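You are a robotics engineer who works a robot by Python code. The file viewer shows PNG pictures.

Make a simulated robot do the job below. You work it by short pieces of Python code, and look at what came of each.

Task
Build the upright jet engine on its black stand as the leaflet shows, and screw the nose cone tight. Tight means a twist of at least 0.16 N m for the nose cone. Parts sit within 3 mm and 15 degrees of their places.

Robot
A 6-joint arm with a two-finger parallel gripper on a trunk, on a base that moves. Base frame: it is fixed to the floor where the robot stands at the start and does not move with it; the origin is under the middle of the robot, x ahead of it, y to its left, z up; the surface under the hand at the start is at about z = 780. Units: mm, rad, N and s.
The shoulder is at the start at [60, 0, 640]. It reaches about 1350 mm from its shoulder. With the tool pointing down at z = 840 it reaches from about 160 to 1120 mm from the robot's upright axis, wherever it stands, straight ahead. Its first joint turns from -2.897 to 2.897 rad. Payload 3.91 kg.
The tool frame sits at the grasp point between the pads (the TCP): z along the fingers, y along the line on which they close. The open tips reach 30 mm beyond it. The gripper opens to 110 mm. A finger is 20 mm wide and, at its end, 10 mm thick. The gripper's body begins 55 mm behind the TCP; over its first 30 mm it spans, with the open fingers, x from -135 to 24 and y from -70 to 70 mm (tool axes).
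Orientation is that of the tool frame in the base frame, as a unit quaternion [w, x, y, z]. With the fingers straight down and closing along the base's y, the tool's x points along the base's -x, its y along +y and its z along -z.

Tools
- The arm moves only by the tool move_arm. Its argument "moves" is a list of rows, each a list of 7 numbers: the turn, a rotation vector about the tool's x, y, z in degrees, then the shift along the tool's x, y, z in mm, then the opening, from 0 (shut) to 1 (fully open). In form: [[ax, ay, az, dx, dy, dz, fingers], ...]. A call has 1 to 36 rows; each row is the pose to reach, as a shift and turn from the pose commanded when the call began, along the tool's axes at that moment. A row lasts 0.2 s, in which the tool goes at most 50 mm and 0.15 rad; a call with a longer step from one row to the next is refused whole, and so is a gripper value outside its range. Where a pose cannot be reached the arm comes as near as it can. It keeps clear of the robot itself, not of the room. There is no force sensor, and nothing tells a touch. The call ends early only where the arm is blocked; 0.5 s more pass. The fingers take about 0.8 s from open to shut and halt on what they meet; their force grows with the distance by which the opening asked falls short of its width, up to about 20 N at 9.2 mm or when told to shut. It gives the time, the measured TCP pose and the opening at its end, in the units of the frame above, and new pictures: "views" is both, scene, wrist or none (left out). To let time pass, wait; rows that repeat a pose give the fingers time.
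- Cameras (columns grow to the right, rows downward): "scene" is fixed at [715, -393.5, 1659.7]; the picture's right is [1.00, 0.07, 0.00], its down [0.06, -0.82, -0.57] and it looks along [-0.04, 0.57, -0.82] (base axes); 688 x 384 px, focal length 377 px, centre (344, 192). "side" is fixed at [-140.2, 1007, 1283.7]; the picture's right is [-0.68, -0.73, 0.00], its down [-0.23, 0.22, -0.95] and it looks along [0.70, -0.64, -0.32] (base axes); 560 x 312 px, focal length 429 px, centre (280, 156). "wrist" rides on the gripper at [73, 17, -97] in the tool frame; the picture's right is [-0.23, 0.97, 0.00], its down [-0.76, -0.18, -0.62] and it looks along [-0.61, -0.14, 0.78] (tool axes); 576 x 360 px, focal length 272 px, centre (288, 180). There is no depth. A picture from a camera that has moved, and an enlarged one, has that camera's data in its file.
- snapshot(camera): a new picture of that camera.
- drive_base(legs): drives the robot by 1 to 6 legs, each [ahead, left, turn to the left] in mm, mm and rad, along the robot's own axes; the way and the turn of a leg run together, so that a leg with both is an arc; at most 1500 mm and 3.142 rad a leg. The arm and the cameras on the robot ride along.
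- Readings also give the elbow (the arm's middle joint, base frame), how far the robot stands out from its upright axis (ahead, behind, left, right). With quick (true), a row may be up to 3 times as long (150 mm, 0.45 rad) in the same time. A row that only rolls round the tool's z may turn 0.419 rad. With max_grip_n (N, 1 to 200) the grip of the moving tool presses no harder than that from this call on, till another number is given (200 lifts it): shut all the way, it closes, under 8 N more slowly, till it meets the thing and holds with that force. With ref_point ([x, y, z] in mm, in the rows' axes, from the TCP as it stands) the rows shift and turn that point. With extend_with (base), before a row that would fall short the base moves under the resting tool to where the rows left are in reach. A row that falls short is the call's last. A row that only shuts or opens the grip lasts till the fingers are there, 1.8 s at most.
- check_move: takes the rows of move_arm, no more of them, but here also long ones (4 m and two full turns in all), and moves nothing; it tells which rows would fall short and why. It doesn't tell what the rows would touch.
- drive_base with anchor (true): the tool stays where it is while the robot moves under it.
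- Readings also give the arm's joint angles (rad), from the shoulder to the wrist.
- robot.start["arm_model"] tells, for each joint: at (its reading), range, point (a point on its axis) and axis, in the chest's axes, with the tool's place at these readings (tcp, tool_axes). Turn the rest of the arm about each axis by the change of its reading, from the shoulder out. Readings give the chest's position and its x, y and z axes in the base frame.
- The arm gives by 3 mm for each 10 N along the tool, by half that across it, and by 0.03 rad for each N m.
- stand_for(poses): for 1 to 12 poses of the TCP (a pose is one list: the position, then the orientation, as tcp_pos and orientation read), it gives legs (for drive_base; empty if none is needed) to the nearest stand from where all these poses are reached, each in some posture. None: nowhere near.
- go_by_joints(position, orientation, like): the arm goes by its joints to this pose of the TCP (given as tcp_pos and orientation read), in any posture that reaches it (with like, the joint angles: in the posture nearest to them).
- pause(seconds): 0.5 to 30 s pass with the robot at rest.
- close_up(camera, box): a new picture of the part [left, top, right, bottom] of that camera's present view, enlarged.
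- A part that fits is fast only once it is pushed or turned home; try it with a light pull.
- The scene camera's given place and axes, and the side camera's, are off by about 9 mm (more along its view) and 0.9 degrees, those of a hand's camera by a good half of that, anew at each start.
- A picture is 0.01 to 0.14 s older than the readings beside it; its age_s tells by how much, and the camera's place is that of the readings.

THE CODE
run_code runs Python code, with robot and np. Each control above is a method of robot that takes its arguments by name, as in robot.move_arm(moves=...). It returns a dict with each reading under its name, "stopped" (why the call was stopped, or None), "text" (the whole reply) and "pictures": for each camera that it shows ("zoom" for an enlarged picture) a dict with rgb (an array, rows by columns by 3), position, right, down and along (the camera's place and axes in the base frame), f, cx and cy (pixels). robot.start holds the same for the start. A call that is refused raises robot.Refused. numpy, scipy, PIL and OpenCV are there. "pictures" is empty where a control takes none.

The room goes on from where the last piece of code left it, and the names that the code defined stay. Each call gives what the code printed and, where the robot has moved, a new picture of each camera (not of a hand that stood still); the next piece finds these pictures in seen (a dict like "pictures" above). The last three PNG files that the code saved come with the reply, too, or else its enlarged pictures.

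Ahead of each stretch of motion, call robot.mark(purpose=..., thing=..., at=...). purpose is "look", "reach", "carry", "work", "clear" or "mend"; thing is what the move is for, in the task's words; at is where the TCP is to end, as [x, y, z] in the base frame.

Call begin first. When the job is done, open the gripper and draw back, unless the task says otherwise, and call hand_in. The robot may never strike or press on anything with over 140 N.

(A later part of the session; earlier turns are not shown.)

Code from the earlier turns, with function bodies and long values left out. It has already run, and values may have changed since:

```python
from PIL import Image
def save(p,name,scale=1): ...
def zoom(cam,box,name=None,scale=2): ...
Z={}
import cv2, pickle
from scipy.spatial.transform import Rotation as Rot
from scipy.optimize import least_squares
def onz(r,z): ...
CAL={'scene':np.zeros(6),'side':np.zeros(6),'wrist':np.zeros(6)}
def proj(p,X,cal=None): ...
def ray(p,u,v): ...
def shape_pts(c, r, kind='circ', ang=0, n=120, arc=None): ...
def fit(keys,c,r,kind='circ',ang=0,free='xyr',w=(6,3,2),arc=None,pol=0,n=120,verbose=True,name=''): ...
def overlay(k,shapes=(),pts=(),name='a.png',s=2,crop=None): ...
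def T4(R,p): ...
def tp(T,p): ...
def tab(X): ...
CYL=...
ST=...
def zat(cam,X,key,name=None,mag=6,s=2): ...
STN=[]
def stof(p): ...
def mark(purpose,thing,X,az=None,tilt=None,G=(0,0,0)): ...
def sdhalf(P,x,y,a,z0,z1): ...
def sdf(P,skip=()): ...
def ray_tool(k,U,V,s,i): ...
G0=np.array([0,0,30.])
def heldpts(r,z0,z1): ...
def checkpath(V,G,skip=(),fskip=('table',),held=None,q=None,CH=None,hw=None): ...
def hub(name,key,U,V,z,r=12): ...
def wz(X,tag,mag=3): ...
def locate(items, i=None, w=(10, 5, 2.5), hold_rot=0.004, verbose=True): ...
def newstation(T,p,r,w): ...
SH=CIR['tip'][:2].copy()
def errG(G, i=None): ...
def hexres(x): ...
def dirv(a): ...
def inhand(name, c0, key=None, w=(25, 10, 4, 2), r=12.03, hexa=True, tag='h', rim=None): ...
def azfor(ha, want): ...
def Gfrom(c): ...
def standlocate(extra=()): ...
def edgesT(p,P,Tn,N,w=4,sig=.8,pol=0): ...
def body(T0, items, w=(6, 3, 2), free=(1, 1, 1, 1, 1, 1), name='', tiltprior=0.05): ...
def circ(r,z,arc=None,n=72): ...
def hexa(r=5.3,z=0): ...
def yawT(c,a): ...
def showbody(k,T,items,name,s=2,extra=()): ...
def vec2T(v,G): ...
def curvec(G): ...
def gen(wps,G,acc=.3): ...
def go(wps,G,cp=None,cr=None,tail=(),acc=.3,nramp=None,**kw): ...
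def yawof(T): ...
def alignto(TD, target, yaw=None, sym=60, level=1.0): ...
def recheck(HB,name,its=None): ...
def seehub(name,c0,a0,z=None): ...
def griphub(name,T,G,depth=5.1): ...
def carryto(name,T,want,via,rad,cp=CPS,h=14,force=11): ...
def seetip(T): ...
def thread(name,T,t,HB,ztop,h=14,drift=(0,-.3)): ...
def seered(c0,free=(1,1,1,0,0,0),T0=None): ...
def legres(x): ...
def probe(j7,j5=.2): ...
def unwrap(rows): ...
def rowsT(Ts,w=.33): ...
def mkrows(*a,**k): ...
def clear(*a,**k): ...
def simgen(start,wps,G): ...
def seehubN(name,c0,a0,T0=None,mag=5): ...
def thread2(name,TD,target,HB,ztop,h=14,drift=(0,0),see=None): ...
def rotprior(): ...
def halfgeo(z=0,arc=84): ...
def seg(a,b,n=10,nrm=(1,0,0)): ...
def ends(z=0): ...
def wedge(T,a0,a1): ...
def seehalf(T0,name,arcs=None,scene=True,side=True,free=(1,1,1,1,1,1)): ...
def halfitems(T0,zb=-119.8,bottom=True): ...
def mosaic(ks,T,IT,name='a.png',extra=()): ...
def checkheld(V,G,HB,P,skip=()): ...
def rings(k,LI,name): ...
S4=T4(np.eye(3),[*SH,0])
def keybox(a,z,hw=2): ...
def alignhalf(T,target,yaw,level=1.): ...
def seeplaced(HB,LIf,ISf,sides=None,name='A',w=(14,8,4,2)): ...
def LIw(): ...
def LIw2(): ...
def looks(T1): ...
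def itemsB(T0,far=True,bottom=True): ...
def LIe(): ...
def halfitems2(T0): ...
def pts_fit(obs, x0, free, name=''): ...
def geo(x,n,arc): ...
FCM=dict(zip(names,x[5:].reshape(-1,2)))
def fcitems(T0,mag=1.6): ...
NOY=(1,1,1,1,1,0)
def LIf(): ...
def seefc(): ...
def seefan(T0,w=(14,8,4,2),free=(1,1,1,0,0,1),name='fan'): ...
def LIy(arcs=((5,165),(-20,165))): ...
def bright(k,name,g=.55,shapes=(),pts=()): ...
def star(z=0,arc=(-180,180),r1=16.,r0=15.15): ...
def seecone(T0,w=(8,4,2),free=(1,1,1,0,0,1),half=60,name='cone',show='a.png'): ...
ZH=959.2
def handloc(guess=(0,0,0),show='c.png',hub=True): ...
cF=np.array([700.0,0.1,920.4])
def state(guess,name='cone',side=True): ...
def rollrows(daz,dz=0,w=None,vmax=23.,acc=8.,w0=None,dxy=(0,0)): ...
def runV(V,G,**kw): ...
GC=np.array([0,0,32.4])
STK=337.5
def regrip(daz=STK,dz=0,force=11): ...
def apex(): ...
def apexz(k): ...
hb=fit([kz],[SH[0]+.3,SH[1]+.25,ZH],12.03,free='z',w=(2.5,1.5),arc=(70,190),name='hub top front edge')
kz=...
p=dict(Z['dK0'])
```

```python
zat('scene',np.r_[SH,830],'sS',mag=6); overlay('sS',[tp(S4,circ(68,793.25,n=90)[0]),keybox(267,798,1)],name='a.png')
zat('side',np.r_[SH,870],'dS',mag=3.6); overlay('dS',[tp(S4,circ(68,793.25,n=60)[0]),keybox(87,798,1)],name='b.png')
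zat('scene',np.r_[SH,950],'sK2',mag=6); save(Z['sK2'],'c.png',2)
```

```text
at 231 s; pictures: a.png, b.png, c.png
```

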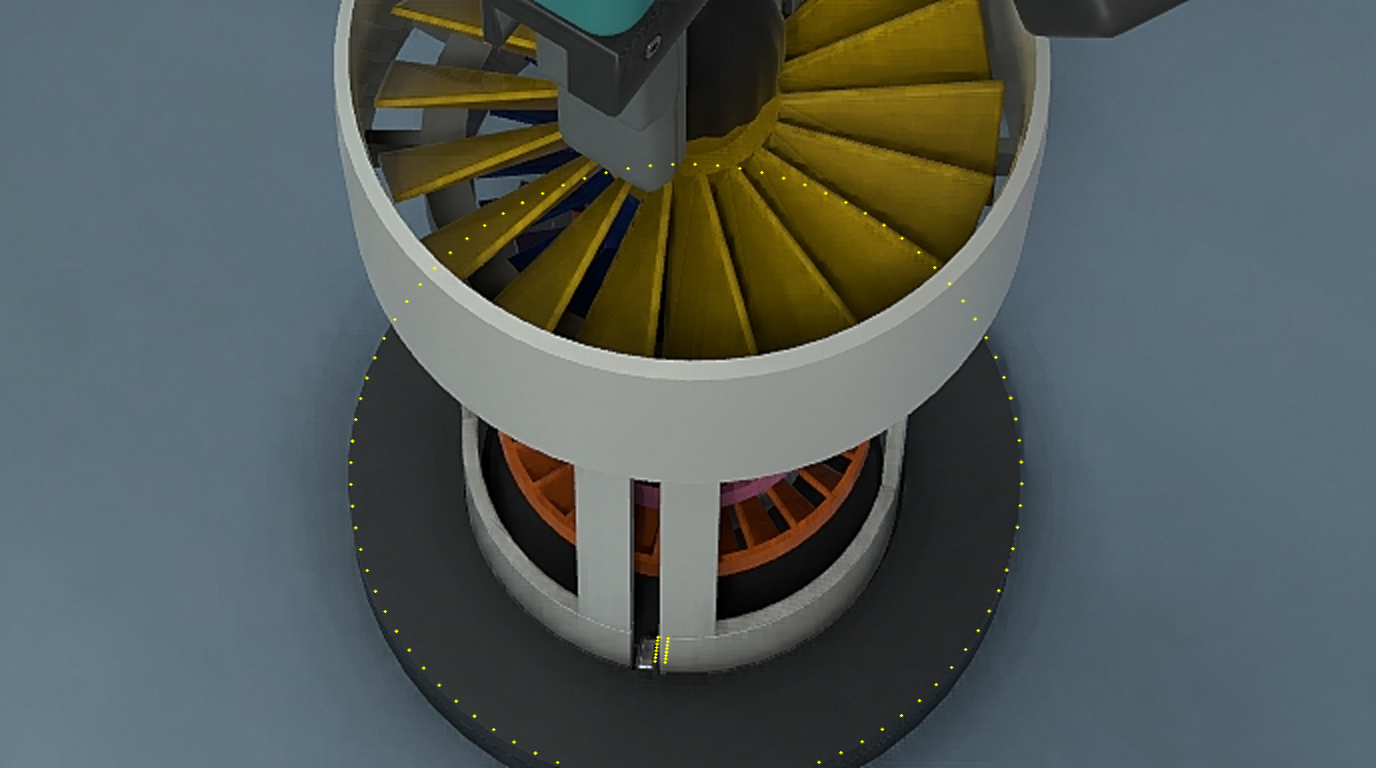

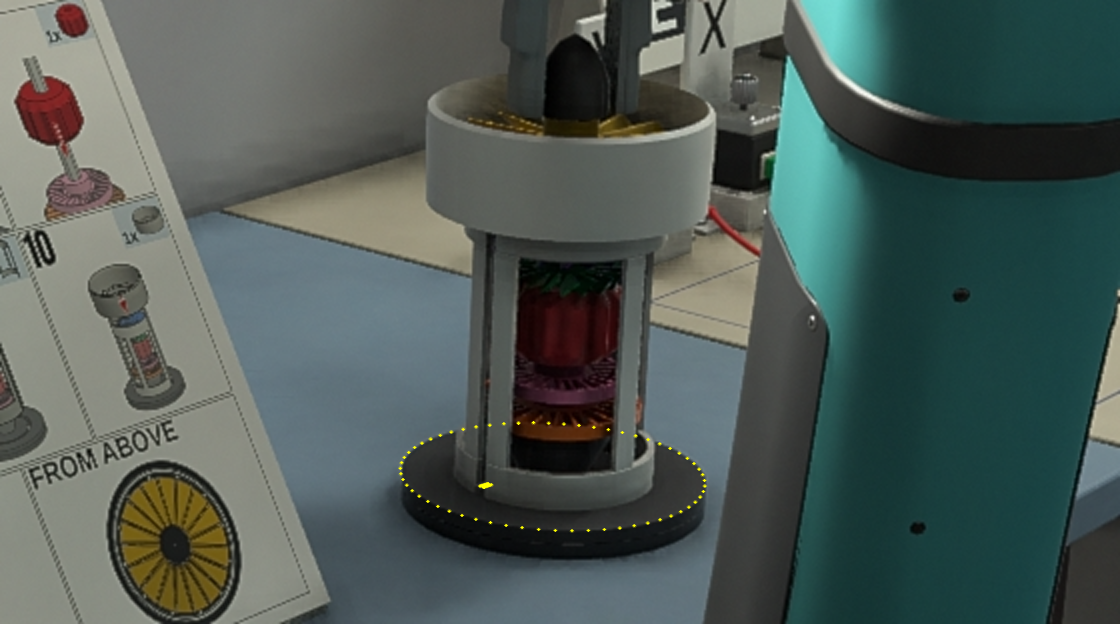

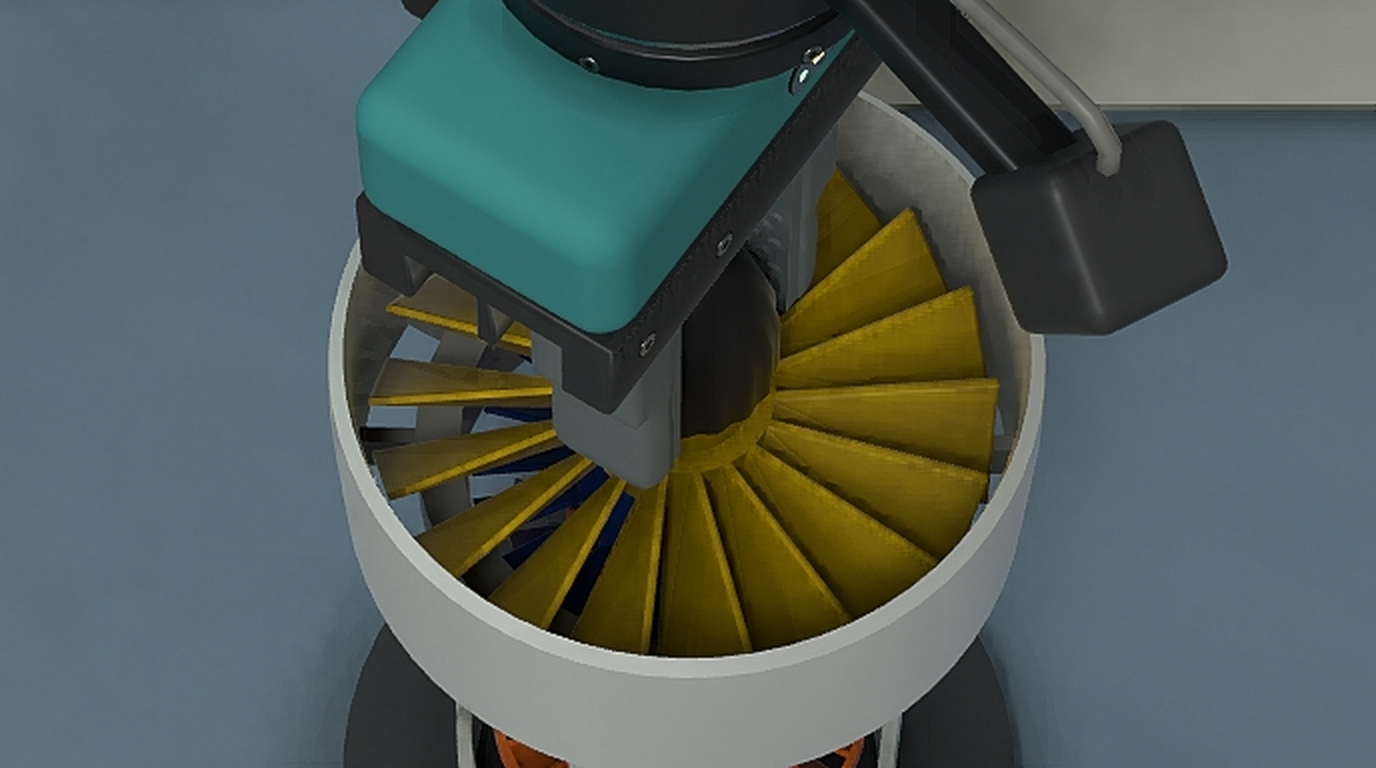

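```python
fs=fit(['sS'],[*SH,793.25],68,free='xy',w=(4,2),arc=(165,375),name='stand now')
fs0=fit(['sA'],[*SH,793.25],68,free='xy',w=(4,2),arc=(150,390),name='stand before')
Tc2=body(T4(np.eye(3),cF),[('sK2',circ(*FCM['ti'],(180,360)),1),('sK2',circ(*FCM['to'],(170,200)),1),('sK2',circ(*FCM['to'],(-20,5)),1)],w=(4,3,2),free=(1,1,0,0,0,0),name='case now')
Tc1=body(T4(np.eye(3),cF),[('sK',circ(*FCM['ti'],(180,360)),1),('sK',circ(*FCM['to'],(170,200)),1),('sK',circ(*FCM['to'],(-20,5)),1)],w=(4,3,2),free=(1,1,0,0,0,0),name='case before')
# compare side views before / after
def crop(k,X,hw,hh,s):
    p=Z[k]; u=proj(p,X); sc=np.linalg.norm(proj(p,np.array(X)+[0,0,1])-u)
    M=np.array([[s/sc,0,hw*s-u[0]*s/sc],[0,s/sc,hh*s-u[1]*s/sc]]); im=cv2.warpAffine(p['rgb'],M,(int(2*hw*s),int(2*hh*s)),flags=cv2.INTER_CUBIC)
    return (np.clip((im/255.)**.55,0,1)*255).astype(np.uint8)
Image.fromarray(np.hstack([crop(k,np.r_[SH,975],25,28,14) for k in ('dK4','dK5')])).save('a.png')
zat('side',np.r_[SH,860],'dR',mag=7); bright('dR','b.png',.55)
print([k for k in Z if k.startswith('d') and k[1:2].isalpha()])
```

```text
stand now circ {'x': 699.48, 'y': -1.14, 'z': 793.25, 'r': 68.0, 'a': 0.0} inl 61 / 77 med 0.19
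stand before circ {'x': 699.92, 'y': -0.34, 'z': 793.25, 'r': 68.0, 'a': 0.0} inl 46 / 60 med 0.23
case now at [699.57  -0.53 920.4 ] axis (deg) [0. 0.] yaw 0.0 [('sK2', 72, 72), ('sK2', 67, 72), ('sK2', 70, 72)]
case before at [700.01   0.13 920.4 ] axis (deg) [0. 0.] yaw 0.0 [('sK', 66, 72), ('sK', 72, 72), ('sK', 72, 72)]
['disc_13', 'dA', 'dK', 'dN', 'dK0', 'dK1', 'dK2', 'dK3', 'dK4', 'dG', 'dK5', 'dS', 'dR']
at 231 s; pictures: a.png, b.png
```

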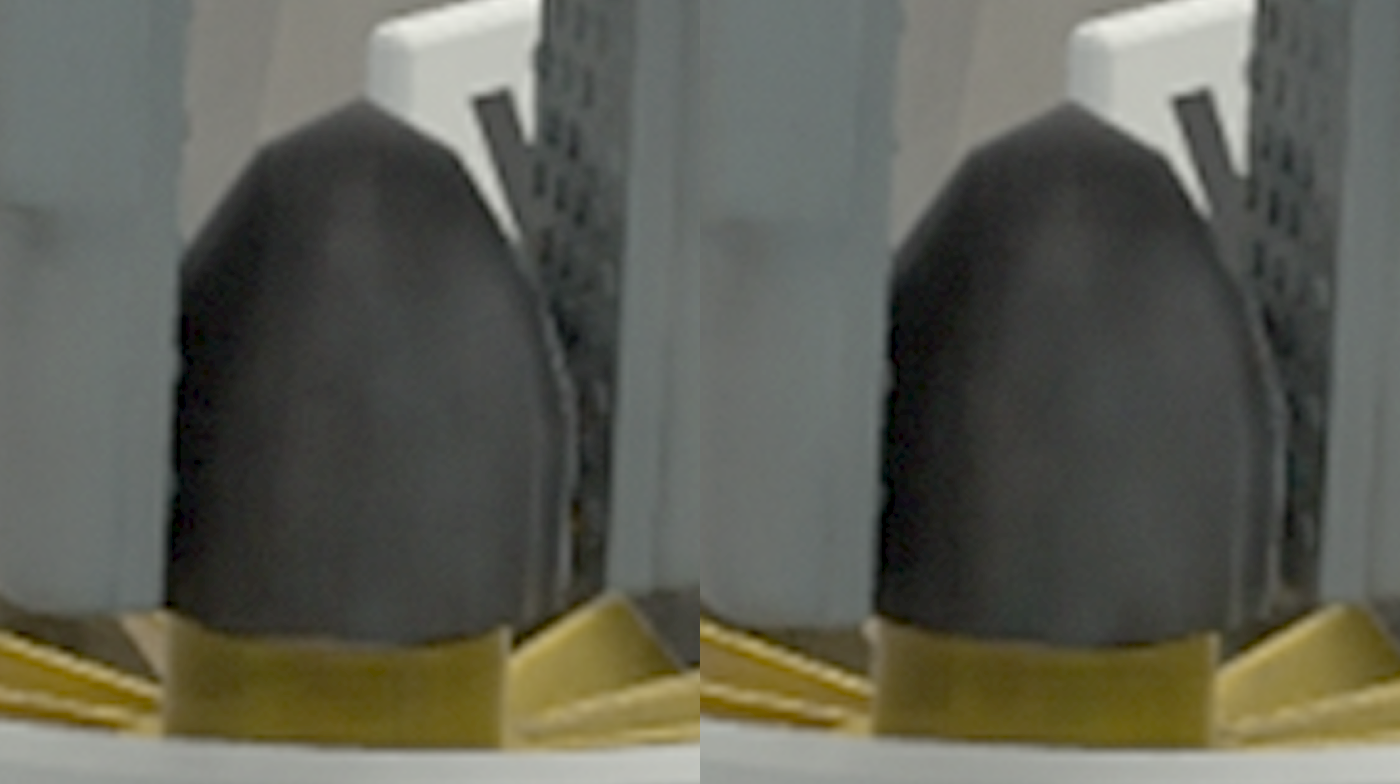

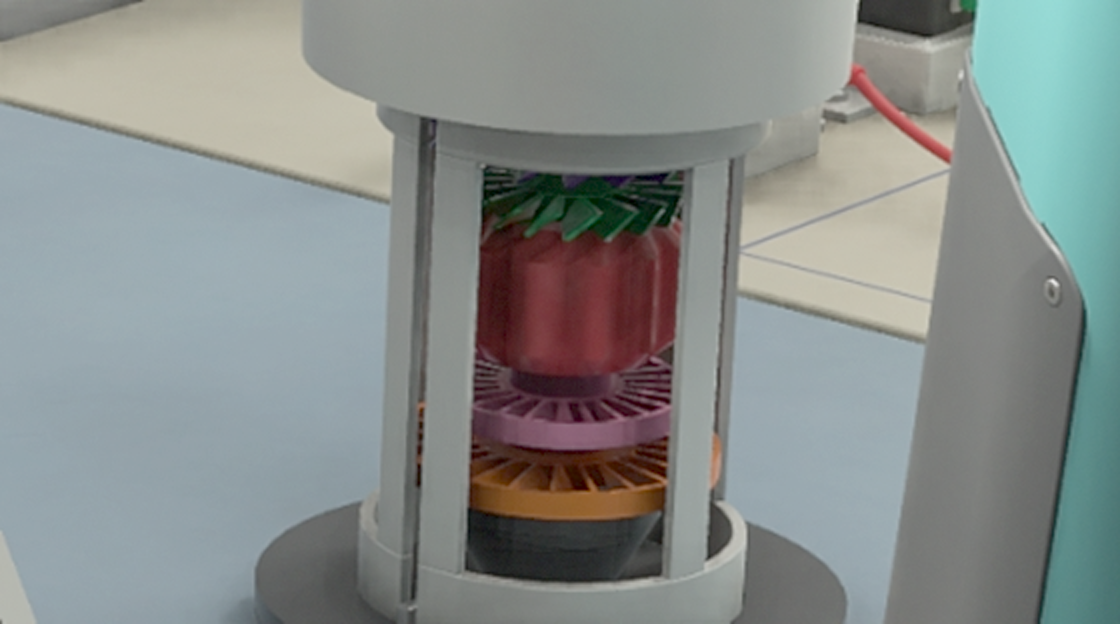

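```python
SHo=SH.copy(); dS=np.array([-.44,-.70]); SH2=SH+dS; cF=cF+np.r_[dS,0]
def shots(tag):
    out={}
    for n,box in (('L',[0,120,288,300]),('F',[144,0,432,180]),('R',[288,60,576,240])):
        p=zoom('wrist',box); p['st']=ST['i']; Z[tag+n]=p; out[n]=p
    return out
def relyaw(A,B,names=('L','F','R'),verbose=True):
    # hand motion between two picture sets, from features on things at rest (depth from the model)
    X=[];U=[];K=[]
    for n in names:
        a,b=A[n],B[n]; ga,gb=[cv2.GaussianBlur(cv2.cvtColor(p['rgb'],cv2.COLOR_RGB2GRAY),(0,0),1.0) for p in (a,b)]
        gb=np.clip(gb*(ga.mean()/gb.mean()),0,255).astype(np.uint8)
        f=cv2.goodFeaturesToTrack(ga,250,.02,8); g,st,_=cv2.calcOpticalFlowPyrLK(ga,gb,f,None,winSize=(19,19),maxLevel=3)
        for u,v,s_ in zip(f[:,0]+.5,g[:,0]+.5,st[:,0]):
            if not s_: continue
            r=ray(a,*u); full=proj(Z['p%d'%a['st']],onz(r,900))
            if full[1]>250-(full[0]-60)*.06 or (200<full[0]<375 and full[1]>112): continue   # the hand itself and the cone
            P=onz(r,946)
            if np.linalg.norm(P[:2]-SH2)<53: kind='fan'
            elif np.linalg.norm(onz(r,963)[:2]-SH2)<68: continue
            else:
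                P=onz(r,779.3); kind='world'
                if tab(P[None])[0,0]<0: P=onz(r,150)
                elif n=='L' and full[1]>165: P=onz(r,830)
            X.append(P);U.append(v);K.append((n,kind))
    X=np.array(X);U=np.array(U); ia,ib=A[names[0]]['st'],B[names[0]]['st']; Ta=STN[ia]['T']; out={}
    kinds=np.array([k for n,k in K]); nn=np.array([n for n,k in K])
    def res(x):
        cal={**CAL,('st',ib):T4(Rot.from_rotvec(np.radians(x[3:6])).as_matrix()@Ta[:3,:3],Ta[:3,3]+x[:3])}
        Y=X.copy(); m=kinds=='fan'; Y[m]=Rot.from_euler('z',x[6],degrees=True).apply(X[m]-np.r_[SH2,0])+np.r_[SH2,0]+[x[7],x[8],0]
        return np.concatenate([(proj(B[n],Y[nn==n],cal)-U[nn==n]).ravel() for n in names if (nn==n).any()]+[x[7:9]*2])
    s=least_squares(res,np.zeros(9),loss='cauchy',f_scale=.25)
    if verbose: print('hand moved',s.x[:3].round(2),'turned',s.x[3:6].round(3),'engine turned',s.x[6].round(3),'shift',s.x[7:].round(2),'features',{k:int((kinds==k).sum()) for k in set(kinds)},'med',np.median(abs(s.fun)).round(2))
    return s.x
A=shots('a'); A2=shots('a2'); relyaw(A,A2)
mark('work','nose cone',[*SH2,960],G=GC)
go([],GC,tail=[40]); B=shots('b'); x=relyaw(A,B); print('twist held about',round(np.radians(-x[5])/.03,3),'N m')
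save(B['L'],'a.png',2)
```

```text
hand moved [ 0.03  0.   -0.01] turned [ 0.    0.01 -0.  ] engine turned 0.002 shift [0.02 0.  ] features {np.str_('fan'): 68, np.str_('world'): 88} med 0.02
station 103 t 232.0 stopped None tcp [699.6, 0.6, 991.7] grip 40.3 q [ 0.68 -0.35  0.    2.04  0.    1.46  2.98]
   cam - des [0.12 1.93 0.68] [ 0.03 -0.32  0.27]   rd - des [0.15 1.69 0.25] [-0.03 -0.11  0.3 ]
hand moved [-0.14  0.45  0.29] turned [ 0.   -0.04 -0.07] engine turned 0.072 shift [-0.11 -0.16] features {np.str_('fan'): 68, np.str_('world'): 88} med 0.08
twist held about 0.04 N m
at 232 s; pictures: scene, wrist, side, a.png
```

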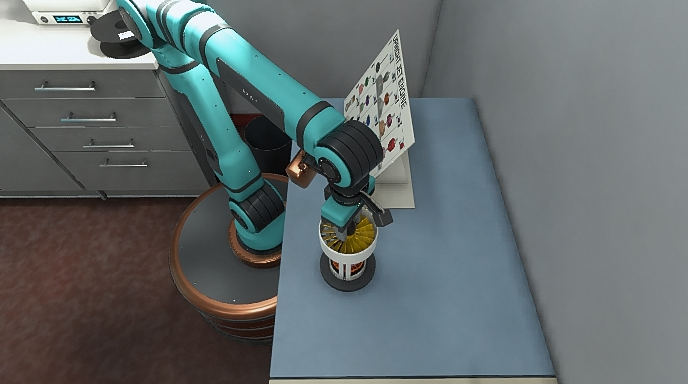

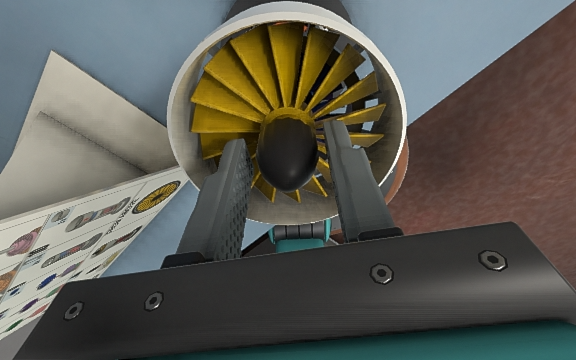

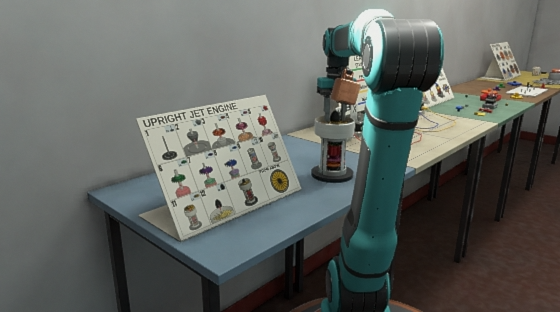

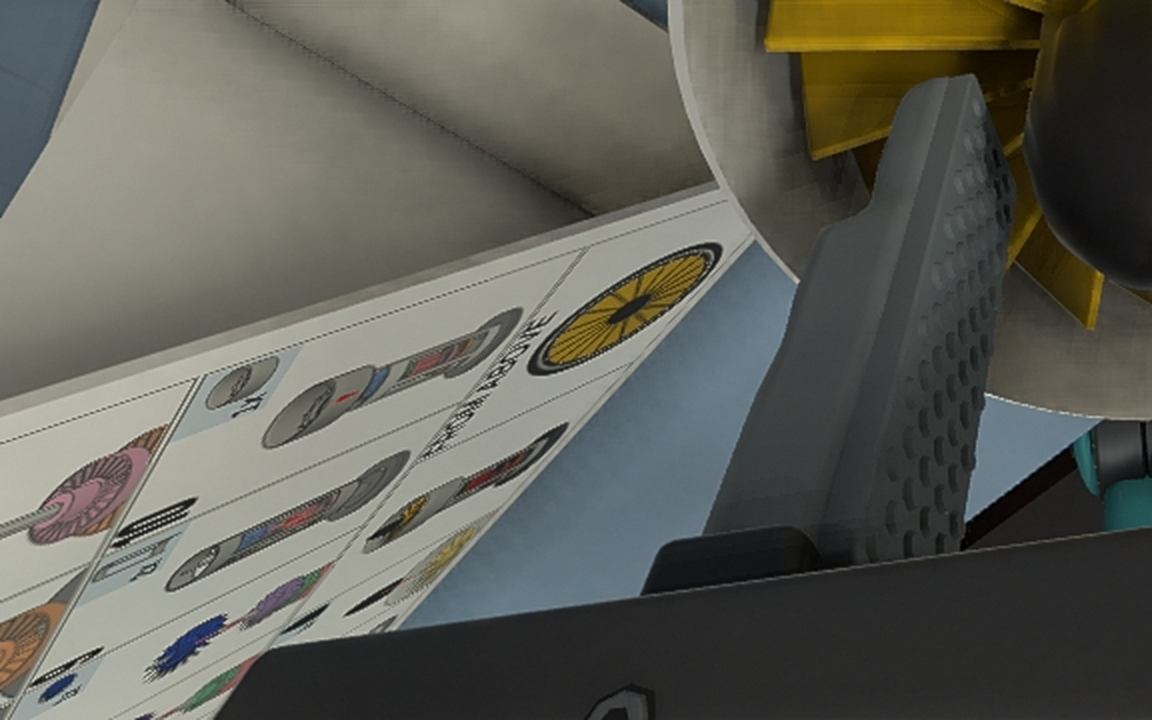

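```python
SH=SH2.copy(); S3=np.r_[SH,0]; S4=T4(np.eye(3),S3)
mark('work','nose cone',[*SH,960],G=GC)
runV(rollrows(42.,.8,w=38,dxy=(.1,-.45),vmax=16,acc=7),GC); go([],GC,tail=[0],max_grip_n=17)
Tc0=state((0,.6,-.4),side=False); A=shots('a'); az0=ST['az']
go([dict(dX=[0,0,-1.6],az=az0-1,v=.04,b=1),dict(az=az0-7,v=.3)],GC)
B=shots('b'); x=relyaw(A,B)
Tc1=state((0,.6,1.),side=True)
print('commanded',ST['az']-az0,'hand',x[5].round(2),'engine',x[6].round(2),'cone',round(yawof(Tc1)-yawof(Tc0),2))
```

```text
station 104 t 233.4 stopped None tcp [698.9, -0.8, 991.3] grip 38.0 q [ 0.69 -0.35  0.    2.03  0.01  1.45  2.25]
   cam - des [-0.23  0.74  0.24] [-0.14 -0.62  0.18]   rd - des [-0.65  0.74 -0.95] [ 0.05 -0.46  0.03]
station 105 t 234.0 stopped None tcp [699.0, -0.7, 991.1] grip 31.4 q [ 0.68 -0.35  0.    2.03  0.01  1.45  2.25]
   cam - des [-0.2   0.84  0.07] [-0.14 -0.52  0.18]   rd - des [-0.55  0.84 -1.15] [ 0.03 -0.34  0.03]
located 105 true-des [-0.65  0.4  -0.3 ] [-0.04 -0.43  0.1 ] true-cmd [ 1.65 -1.5  -1.3 ]
  inliers [('R_105', 64), ('R_105', 53)]
cone at [699.23  -1.06 959.55] axis (deg) [-0.57  0.23] yaw 67.88 [('N_105', 25, 30)]
seen - assumed [0.07 0.08 0.  ] 0.25 tool [ 0.1  -0.09 32.4 ]
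base [ -0.21   0.08 959.55] des base z 959.85 az -168.3
station 106 t 235.6 stopped None tcp [699.4, -1.2, 991.4] grip 31.3 q [ 0.68 -0.35  0.    2.03  0.01  1.46  2.37]
   cam - des [-0.29  1.44  0.93] [ 0.24 -0.13  0.62]   rd - des [-0.15  0.34  0.75] [ 0.12 -0.11  0.48]
hand moved [-0.99 -0.24 -2.14] turned [ 1.56 -0.88 -4.66] engine turned 2.678 shift [0.02 0.02] features {np.str_('fan'): 85, np.str_('world'): 30} med 1.85
located 106 true-des [-0.05  0.41  0.81] [ 0.23 -0.1   0.55] true-cmd [ 2.25 -1.49 -0.19]
  inliers [('R_106', 59), ('R_106', 57)]
cone at [698.98  -0.98 959.06] axis (deg) [-0.21 -0.04] yaw 67.53 [('N_106', 24, 30)]
seen - assumed [-0.6 -0.   0. ] 6.45 tool [-0.58 -0.08 32.4 ]
base [ -0.47   0.16 959.06] des base z 958.25 az -175.3
commanded -7.0 hand -4.66 engine 2.68 cone -0.35
at 236 s; pictures: scene, wrist, side, c.png, a.png, b.png
```

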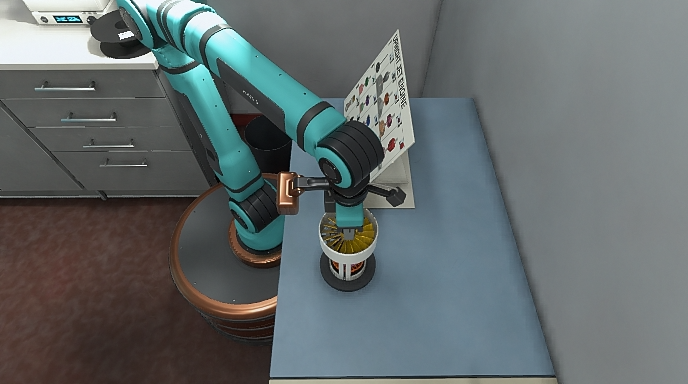

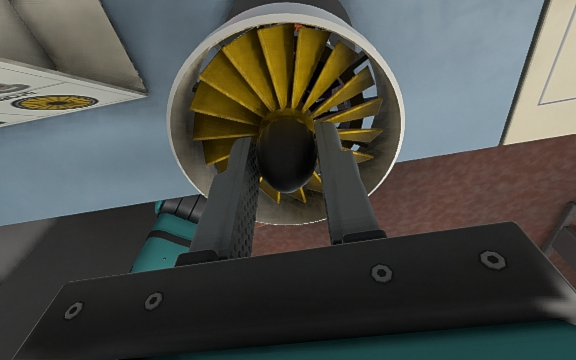

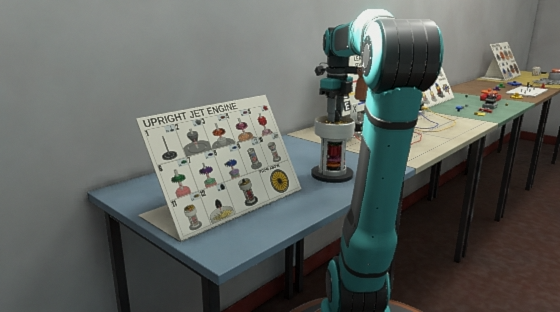

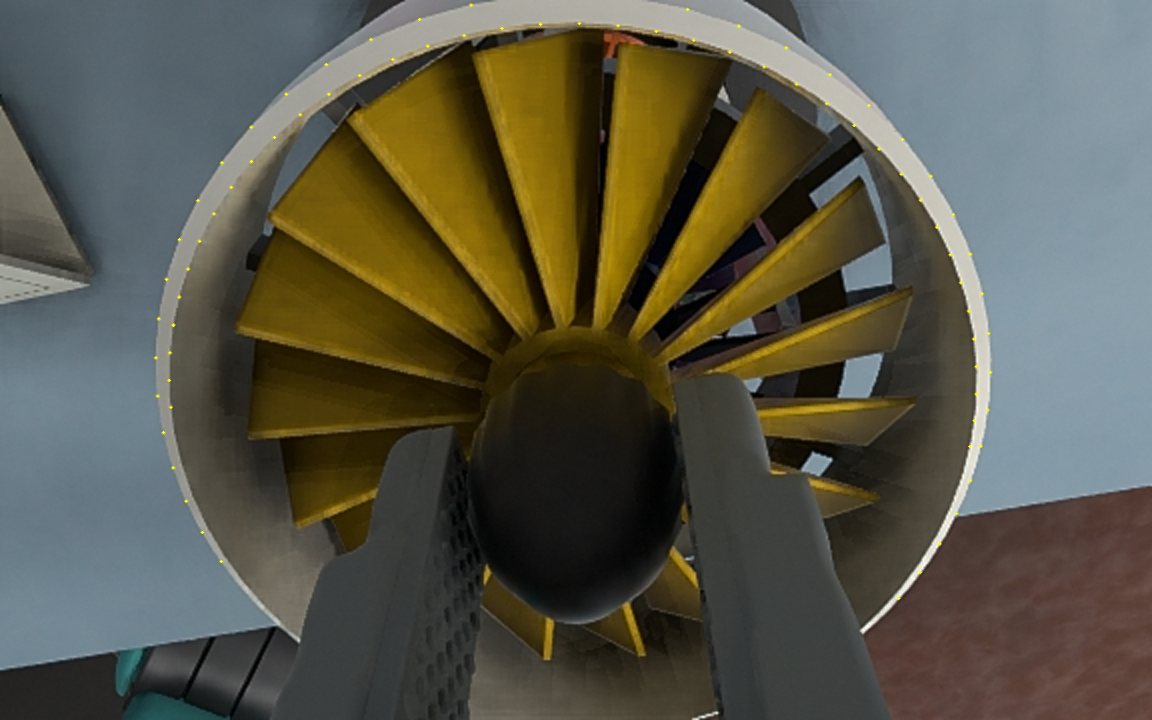

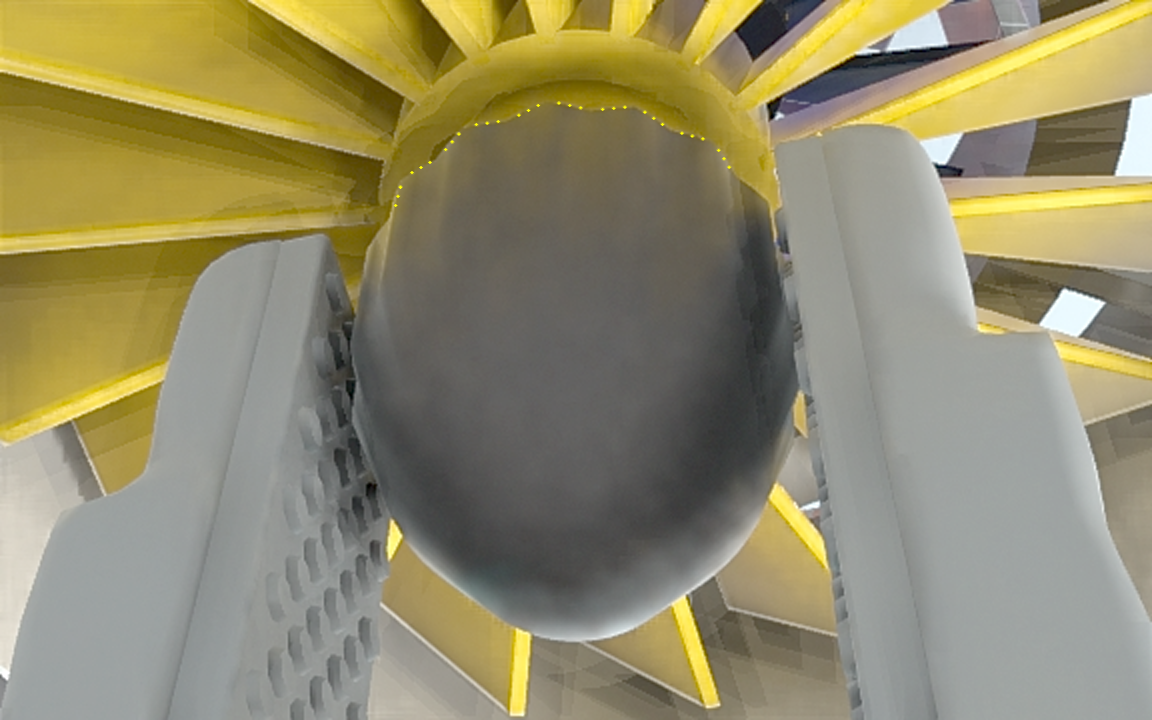

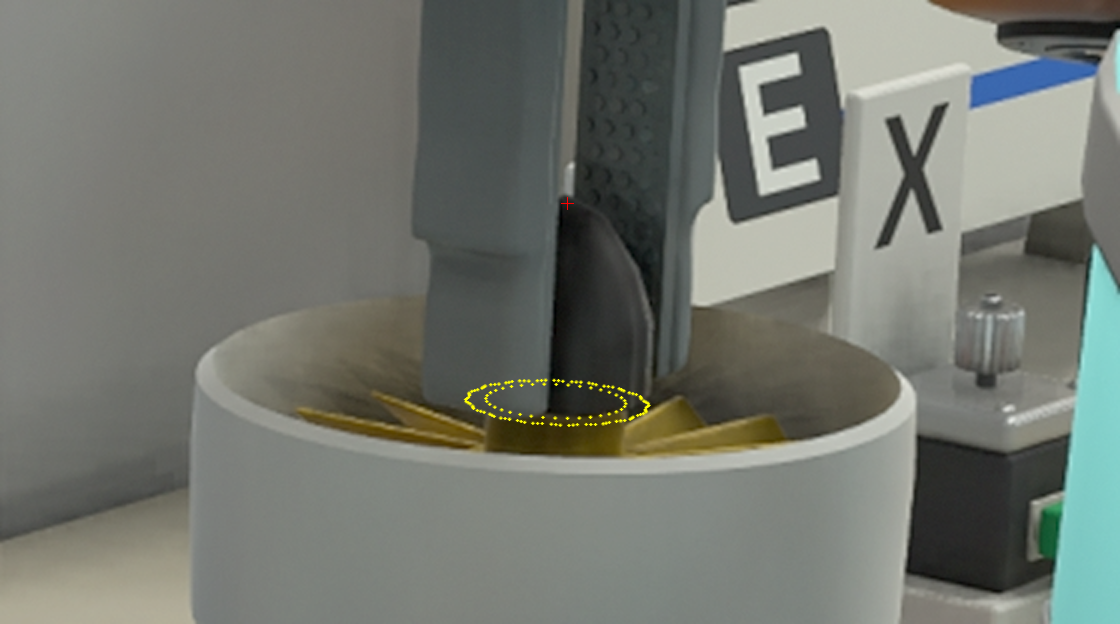

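```python
A=B
mark('clear','nose cone',[*SH,960],G=GC)
go([],GC,tail=[42]); B=shots('c'); x=relyaw(A,B); print('twist held about',round(np.radians(-x[5])/.03,3),'N m;  hand relative to engine',round(x[5]-x[6],3))
Tc2=state((0,.6,-.3),side=True); print('cone',round(yawof(Tc2)-yawof(Tc0),2))
```

```text
station 107 t 236.2 stopped None tcp [699.3, -1.8, 988.7] grip 42.2 q [ 0.68 -0.35  0.    2.04  0.01  1.46  2.38]
   cam - des [-0.63  0.19 -1.35] [0.41 0.02 0.03]   rd - des [-0.25 -0.26 -1.95] [0.46 0.02 0.02]
hand moved [-0.07  0.5  -2.06] turned [-0.11 -0.04 -0.47] engine turned -0.078 shift [-0.16  0.59] features {np.str_('fan'): 69, np.str_('world'): 28} med 0.38
twist held about 0.272 N m;  hand relative to engine -0.39
located 107 true-des [ 0.21 -0.03 -1.51] [ 0.34 -0.07  0.02] true-cmd [ 2.51 -1.93 -2.51]
  inliers [('R_107', 60), ('R_107', 63)]
cone at [699.66  -0.47 956.74] axis (deg) [-0.19 -0.12] yaw 57.38 [('N_107', 11, 21)]
seen - assumed [-0.16  0.89  0.  ] -3.18 tool [-0.07 -0.93 32.4 ]
base [  0.22   0.67 956.74] des base z 958.25 az -175.3
cone -10.5
at 236 s; pictures: scene, wrist, side, c.png, a.png, b.png
```

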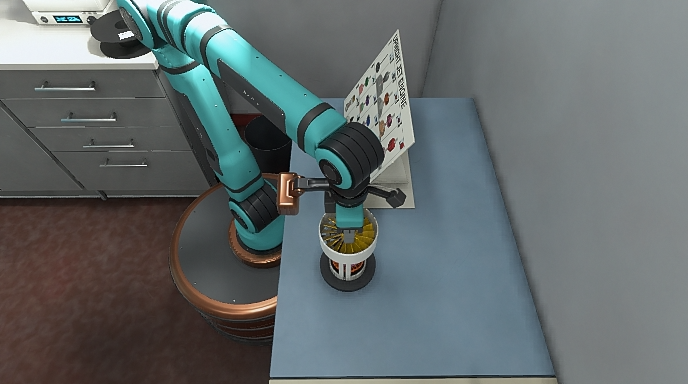

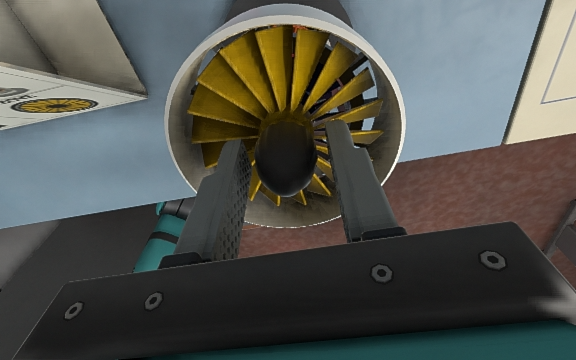

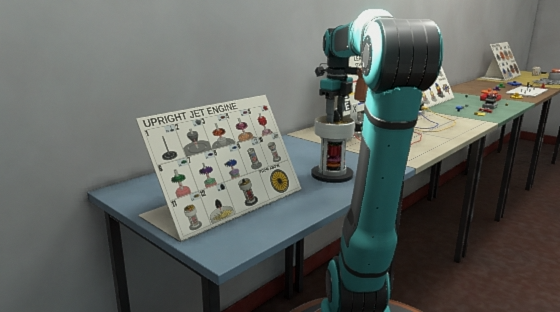

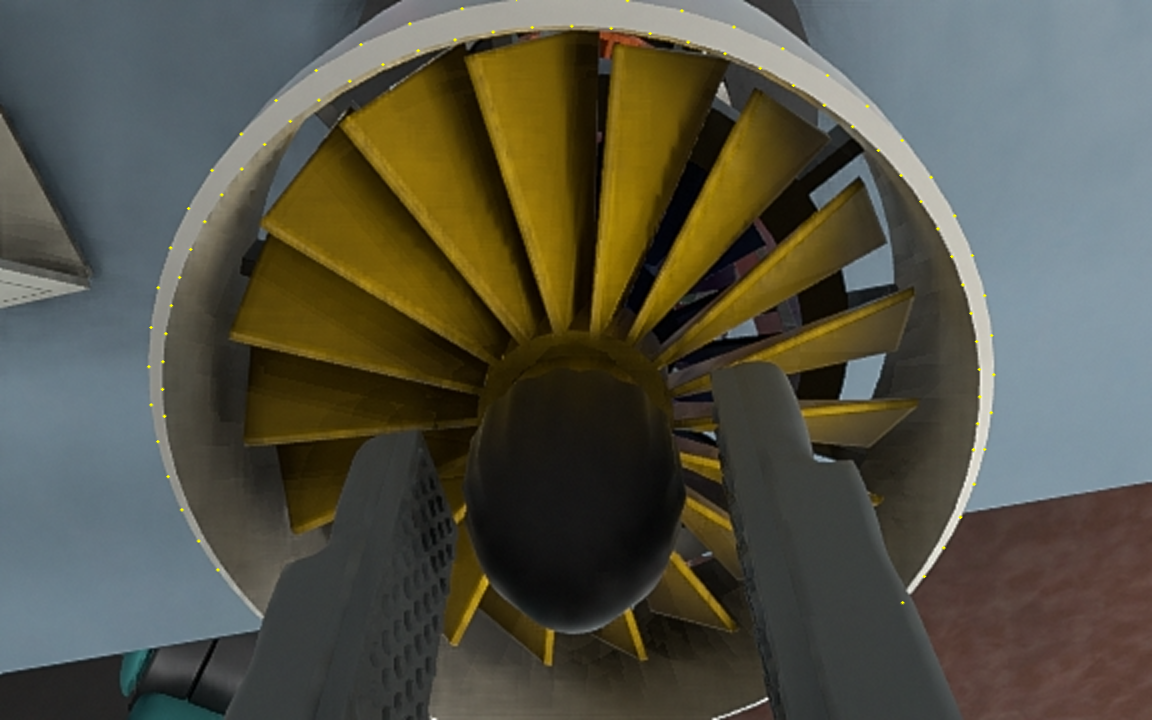

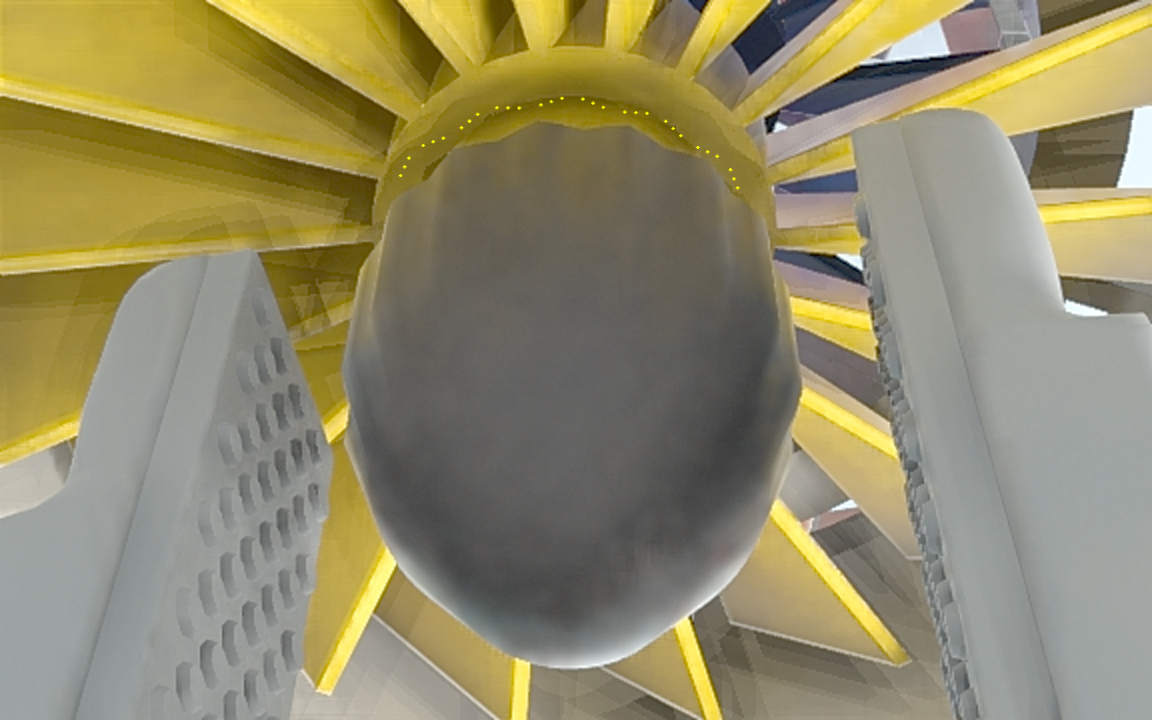

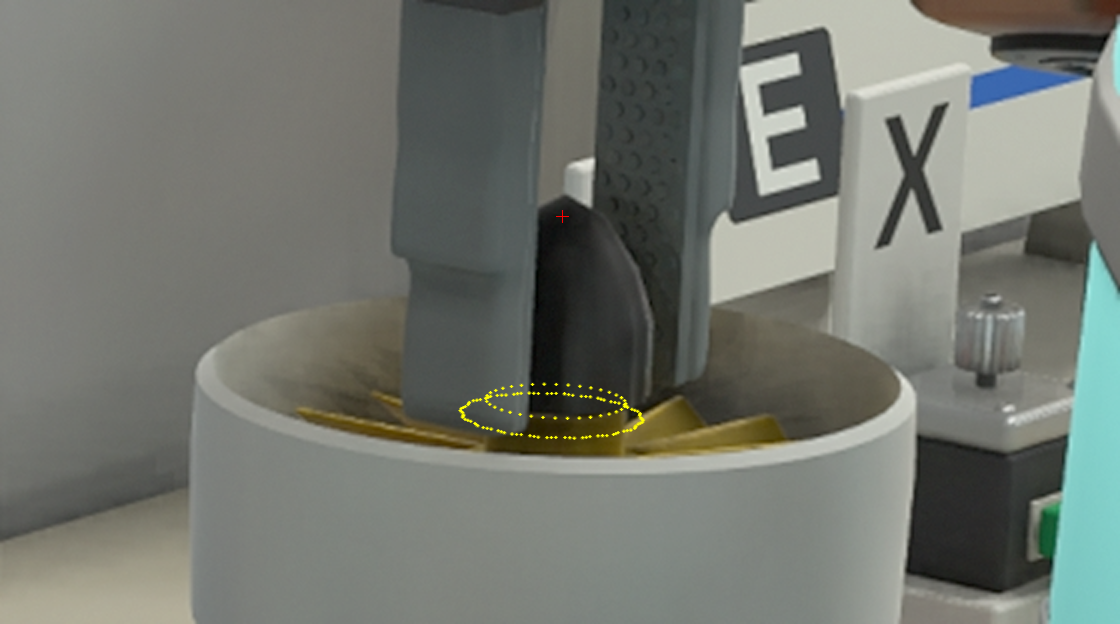

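```python
CYL['cone']=(*SH,16,959,996)
X=tp(ST['des'],G0)
WP=[dict(X=X+[0,0,70],w=50,b=25,v=.6),dict(X=[640,75,1075],w=80)]
V=gen(WP,G0); m=checkpath(V[2:],G0); assert m>8
mark('clear','nose cone',WP[-1]['X'],G=G0)
go(WP,G0,max_grip_n=200)
zat('scene',np.r_[SH,900],'sF',mag=4.2); save(Z['sF'],'a.png',2)
zat('side',np.r_[SH,885],'dF',mag=3.3); bright('dF','b.png',.75)
save(ST['p'],'c.png',2)
```

```text
6 rows; least clearance [('self', 19, 5), ('fing-cone', 27, 0), ('fing-shaft', 53, 0), ('arm-table', 55, 0), ('fing-fcs', 57, 0), ('fing-fan', 64, 0)] end q [ 0.6  -0.49  0.    1.91 -0.    1.72  2.46]
station 108 t 238.6 stopped None tcp [639.3, 76.2, 1103.8] grip 79.5 q [ 0.61 -0.49  0.    1.92  0.    1.71  2.45]
   cam - des [-1.07  0.4  -0.5 ] [-0.15 -0.21 -0.06]   rd - des [-0.7  1.2 -1.2] [-0.11 -0.23 -0.09]
at 239 s; pictures: scene, wrist, side, a.png, b.png, c.png
```

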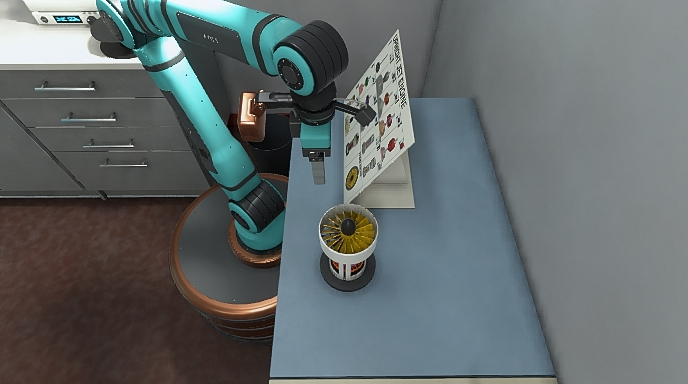

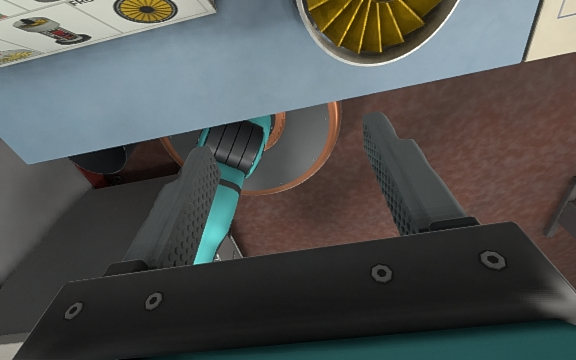

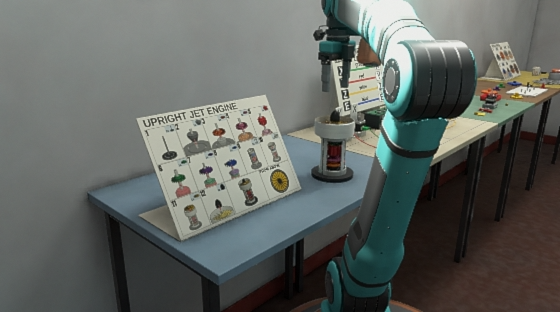

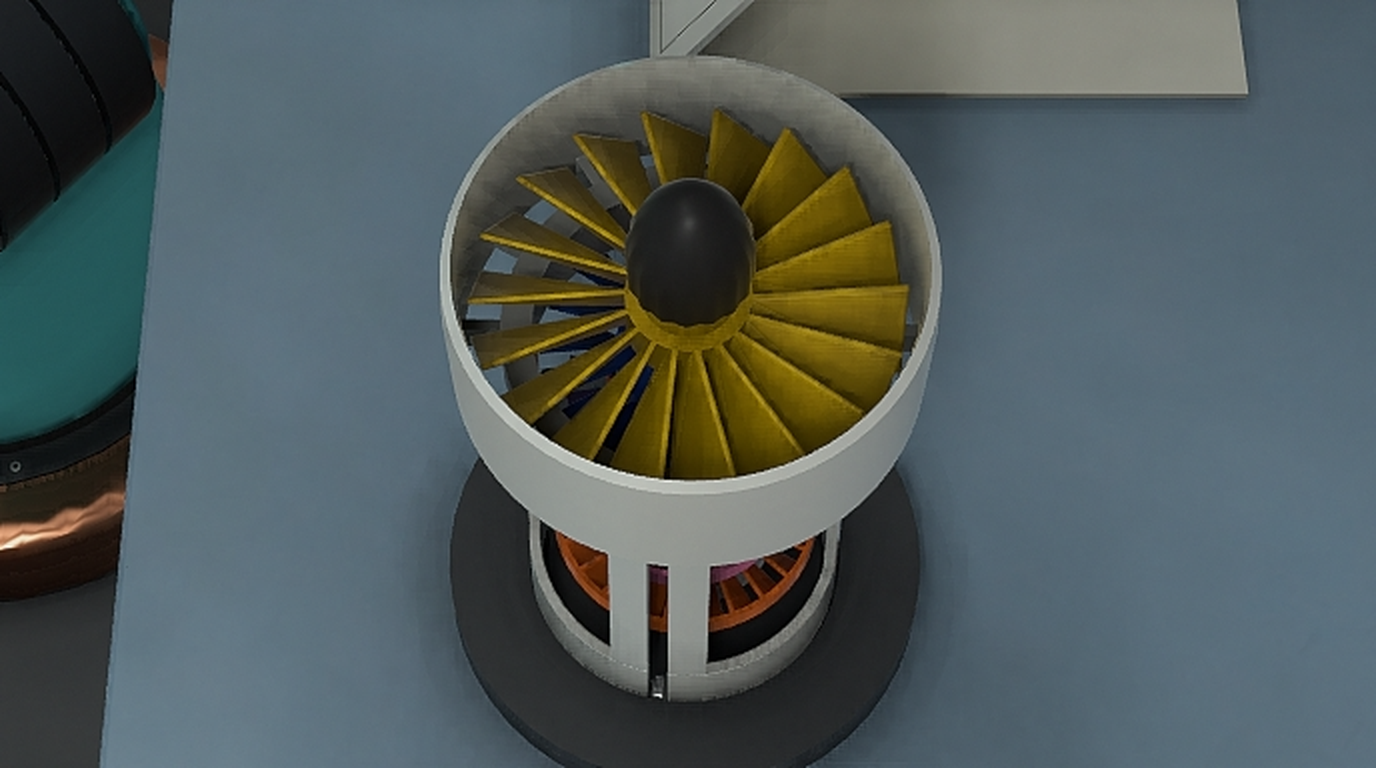

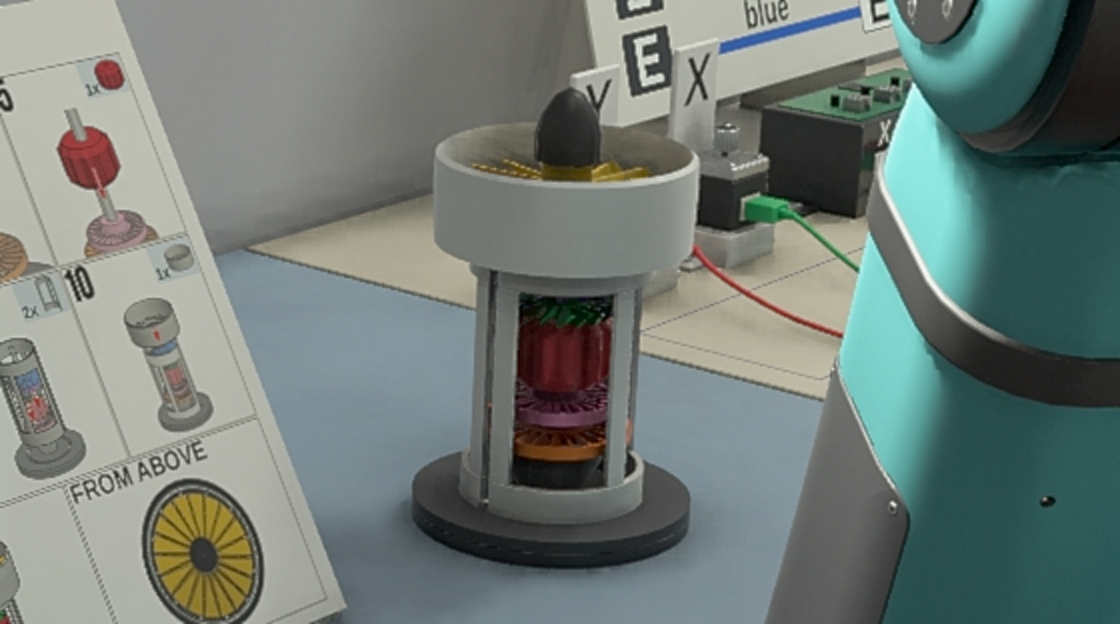

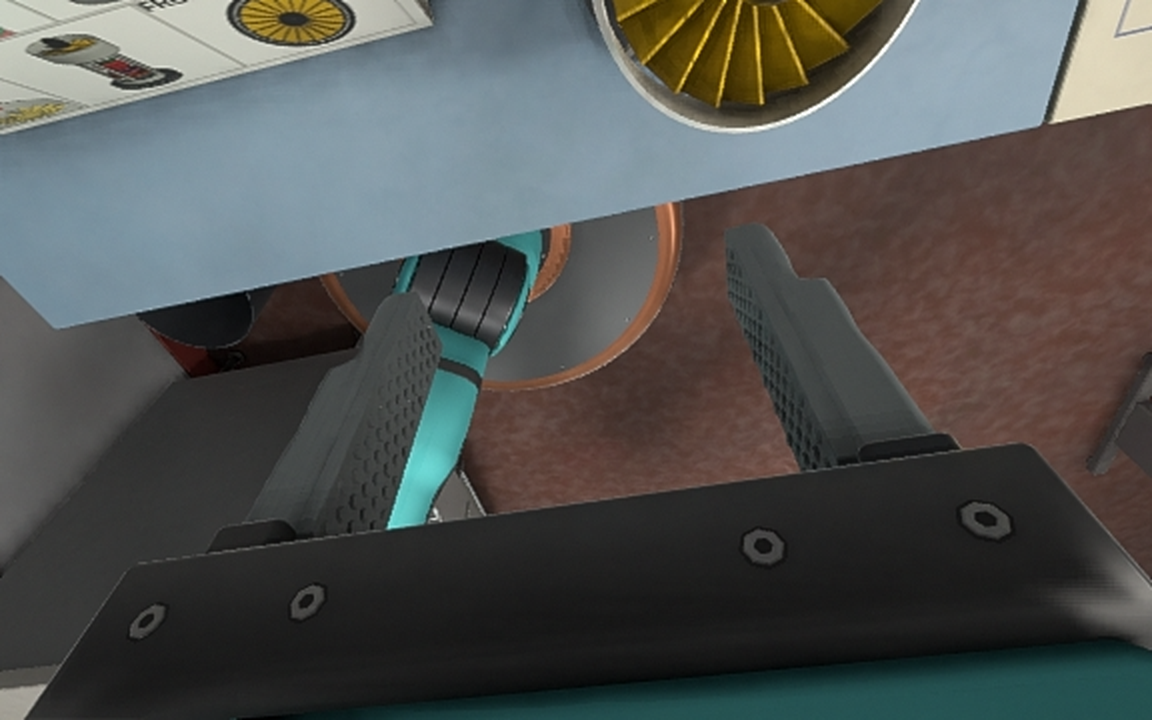

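```python
zat('side',np.r_[SH,955],'dF2',mag=7); zat('scene',np.r_[SH,950],'sF2',mag=6)
Tq=body(T4(np.eye(3),cF),[('sF2',circ(*FCM['ti'],(170,370)),1),('sF2',circ(*FCM['to'],(-10,190)),1),('dF2',circ(*FCM['ti'],(60,210)),1),('dF2',circ(*FCM['bo'],(60,210)),1)],w=(3,2),free=NOY,name='fan case'); print('off the shaft',Tq[:2,3]-SH)
f=fit(['dF2'],[*SH,960.6],15.8,free='z',w=(2.5,1.5),arc=(105,165),pol=1,name='cone base')
a=robot.start['pictures']['scene']['rgb']; b=robot.snapshot(camera='scene')['pictures']['scene']['rgb']
c=robot.start['pictures']['side']['rgb'] if 'side' in robot.start['pictures'] else Z['d_full']['rgb']; d=robot.snapshot(camera='side')['pictures']['side']['rgb']
Image.fromarray(np.hstack([a,b])).save('a.png'); Image.fromarray(cv2.resize(np.hstack([c,d]),None,fx=1.35,fy=1.35,interpolation=cv2.INTER_CUBIC)).save('b.png'); bright('dF2','c.png',.65)
```

```text
fan case at [699.54  -0.46 920.42] axis (deg) [ 0.05 -0.04] yaw 0.0 [('sF2', 69, 72), ('sF2', 72, 72), ('dF2', 66, 72), ('dF2', 37, 72)]
off the shaft [0.1  0.68]
cone base circ {'x': 699.44, 'y': -1.14, 'z': 960.47, 'r': 15.8, 'a': 0.0} inl 101 / 120 med 0.36
at 239 s; pictures: a.png, b.png, c.png
```

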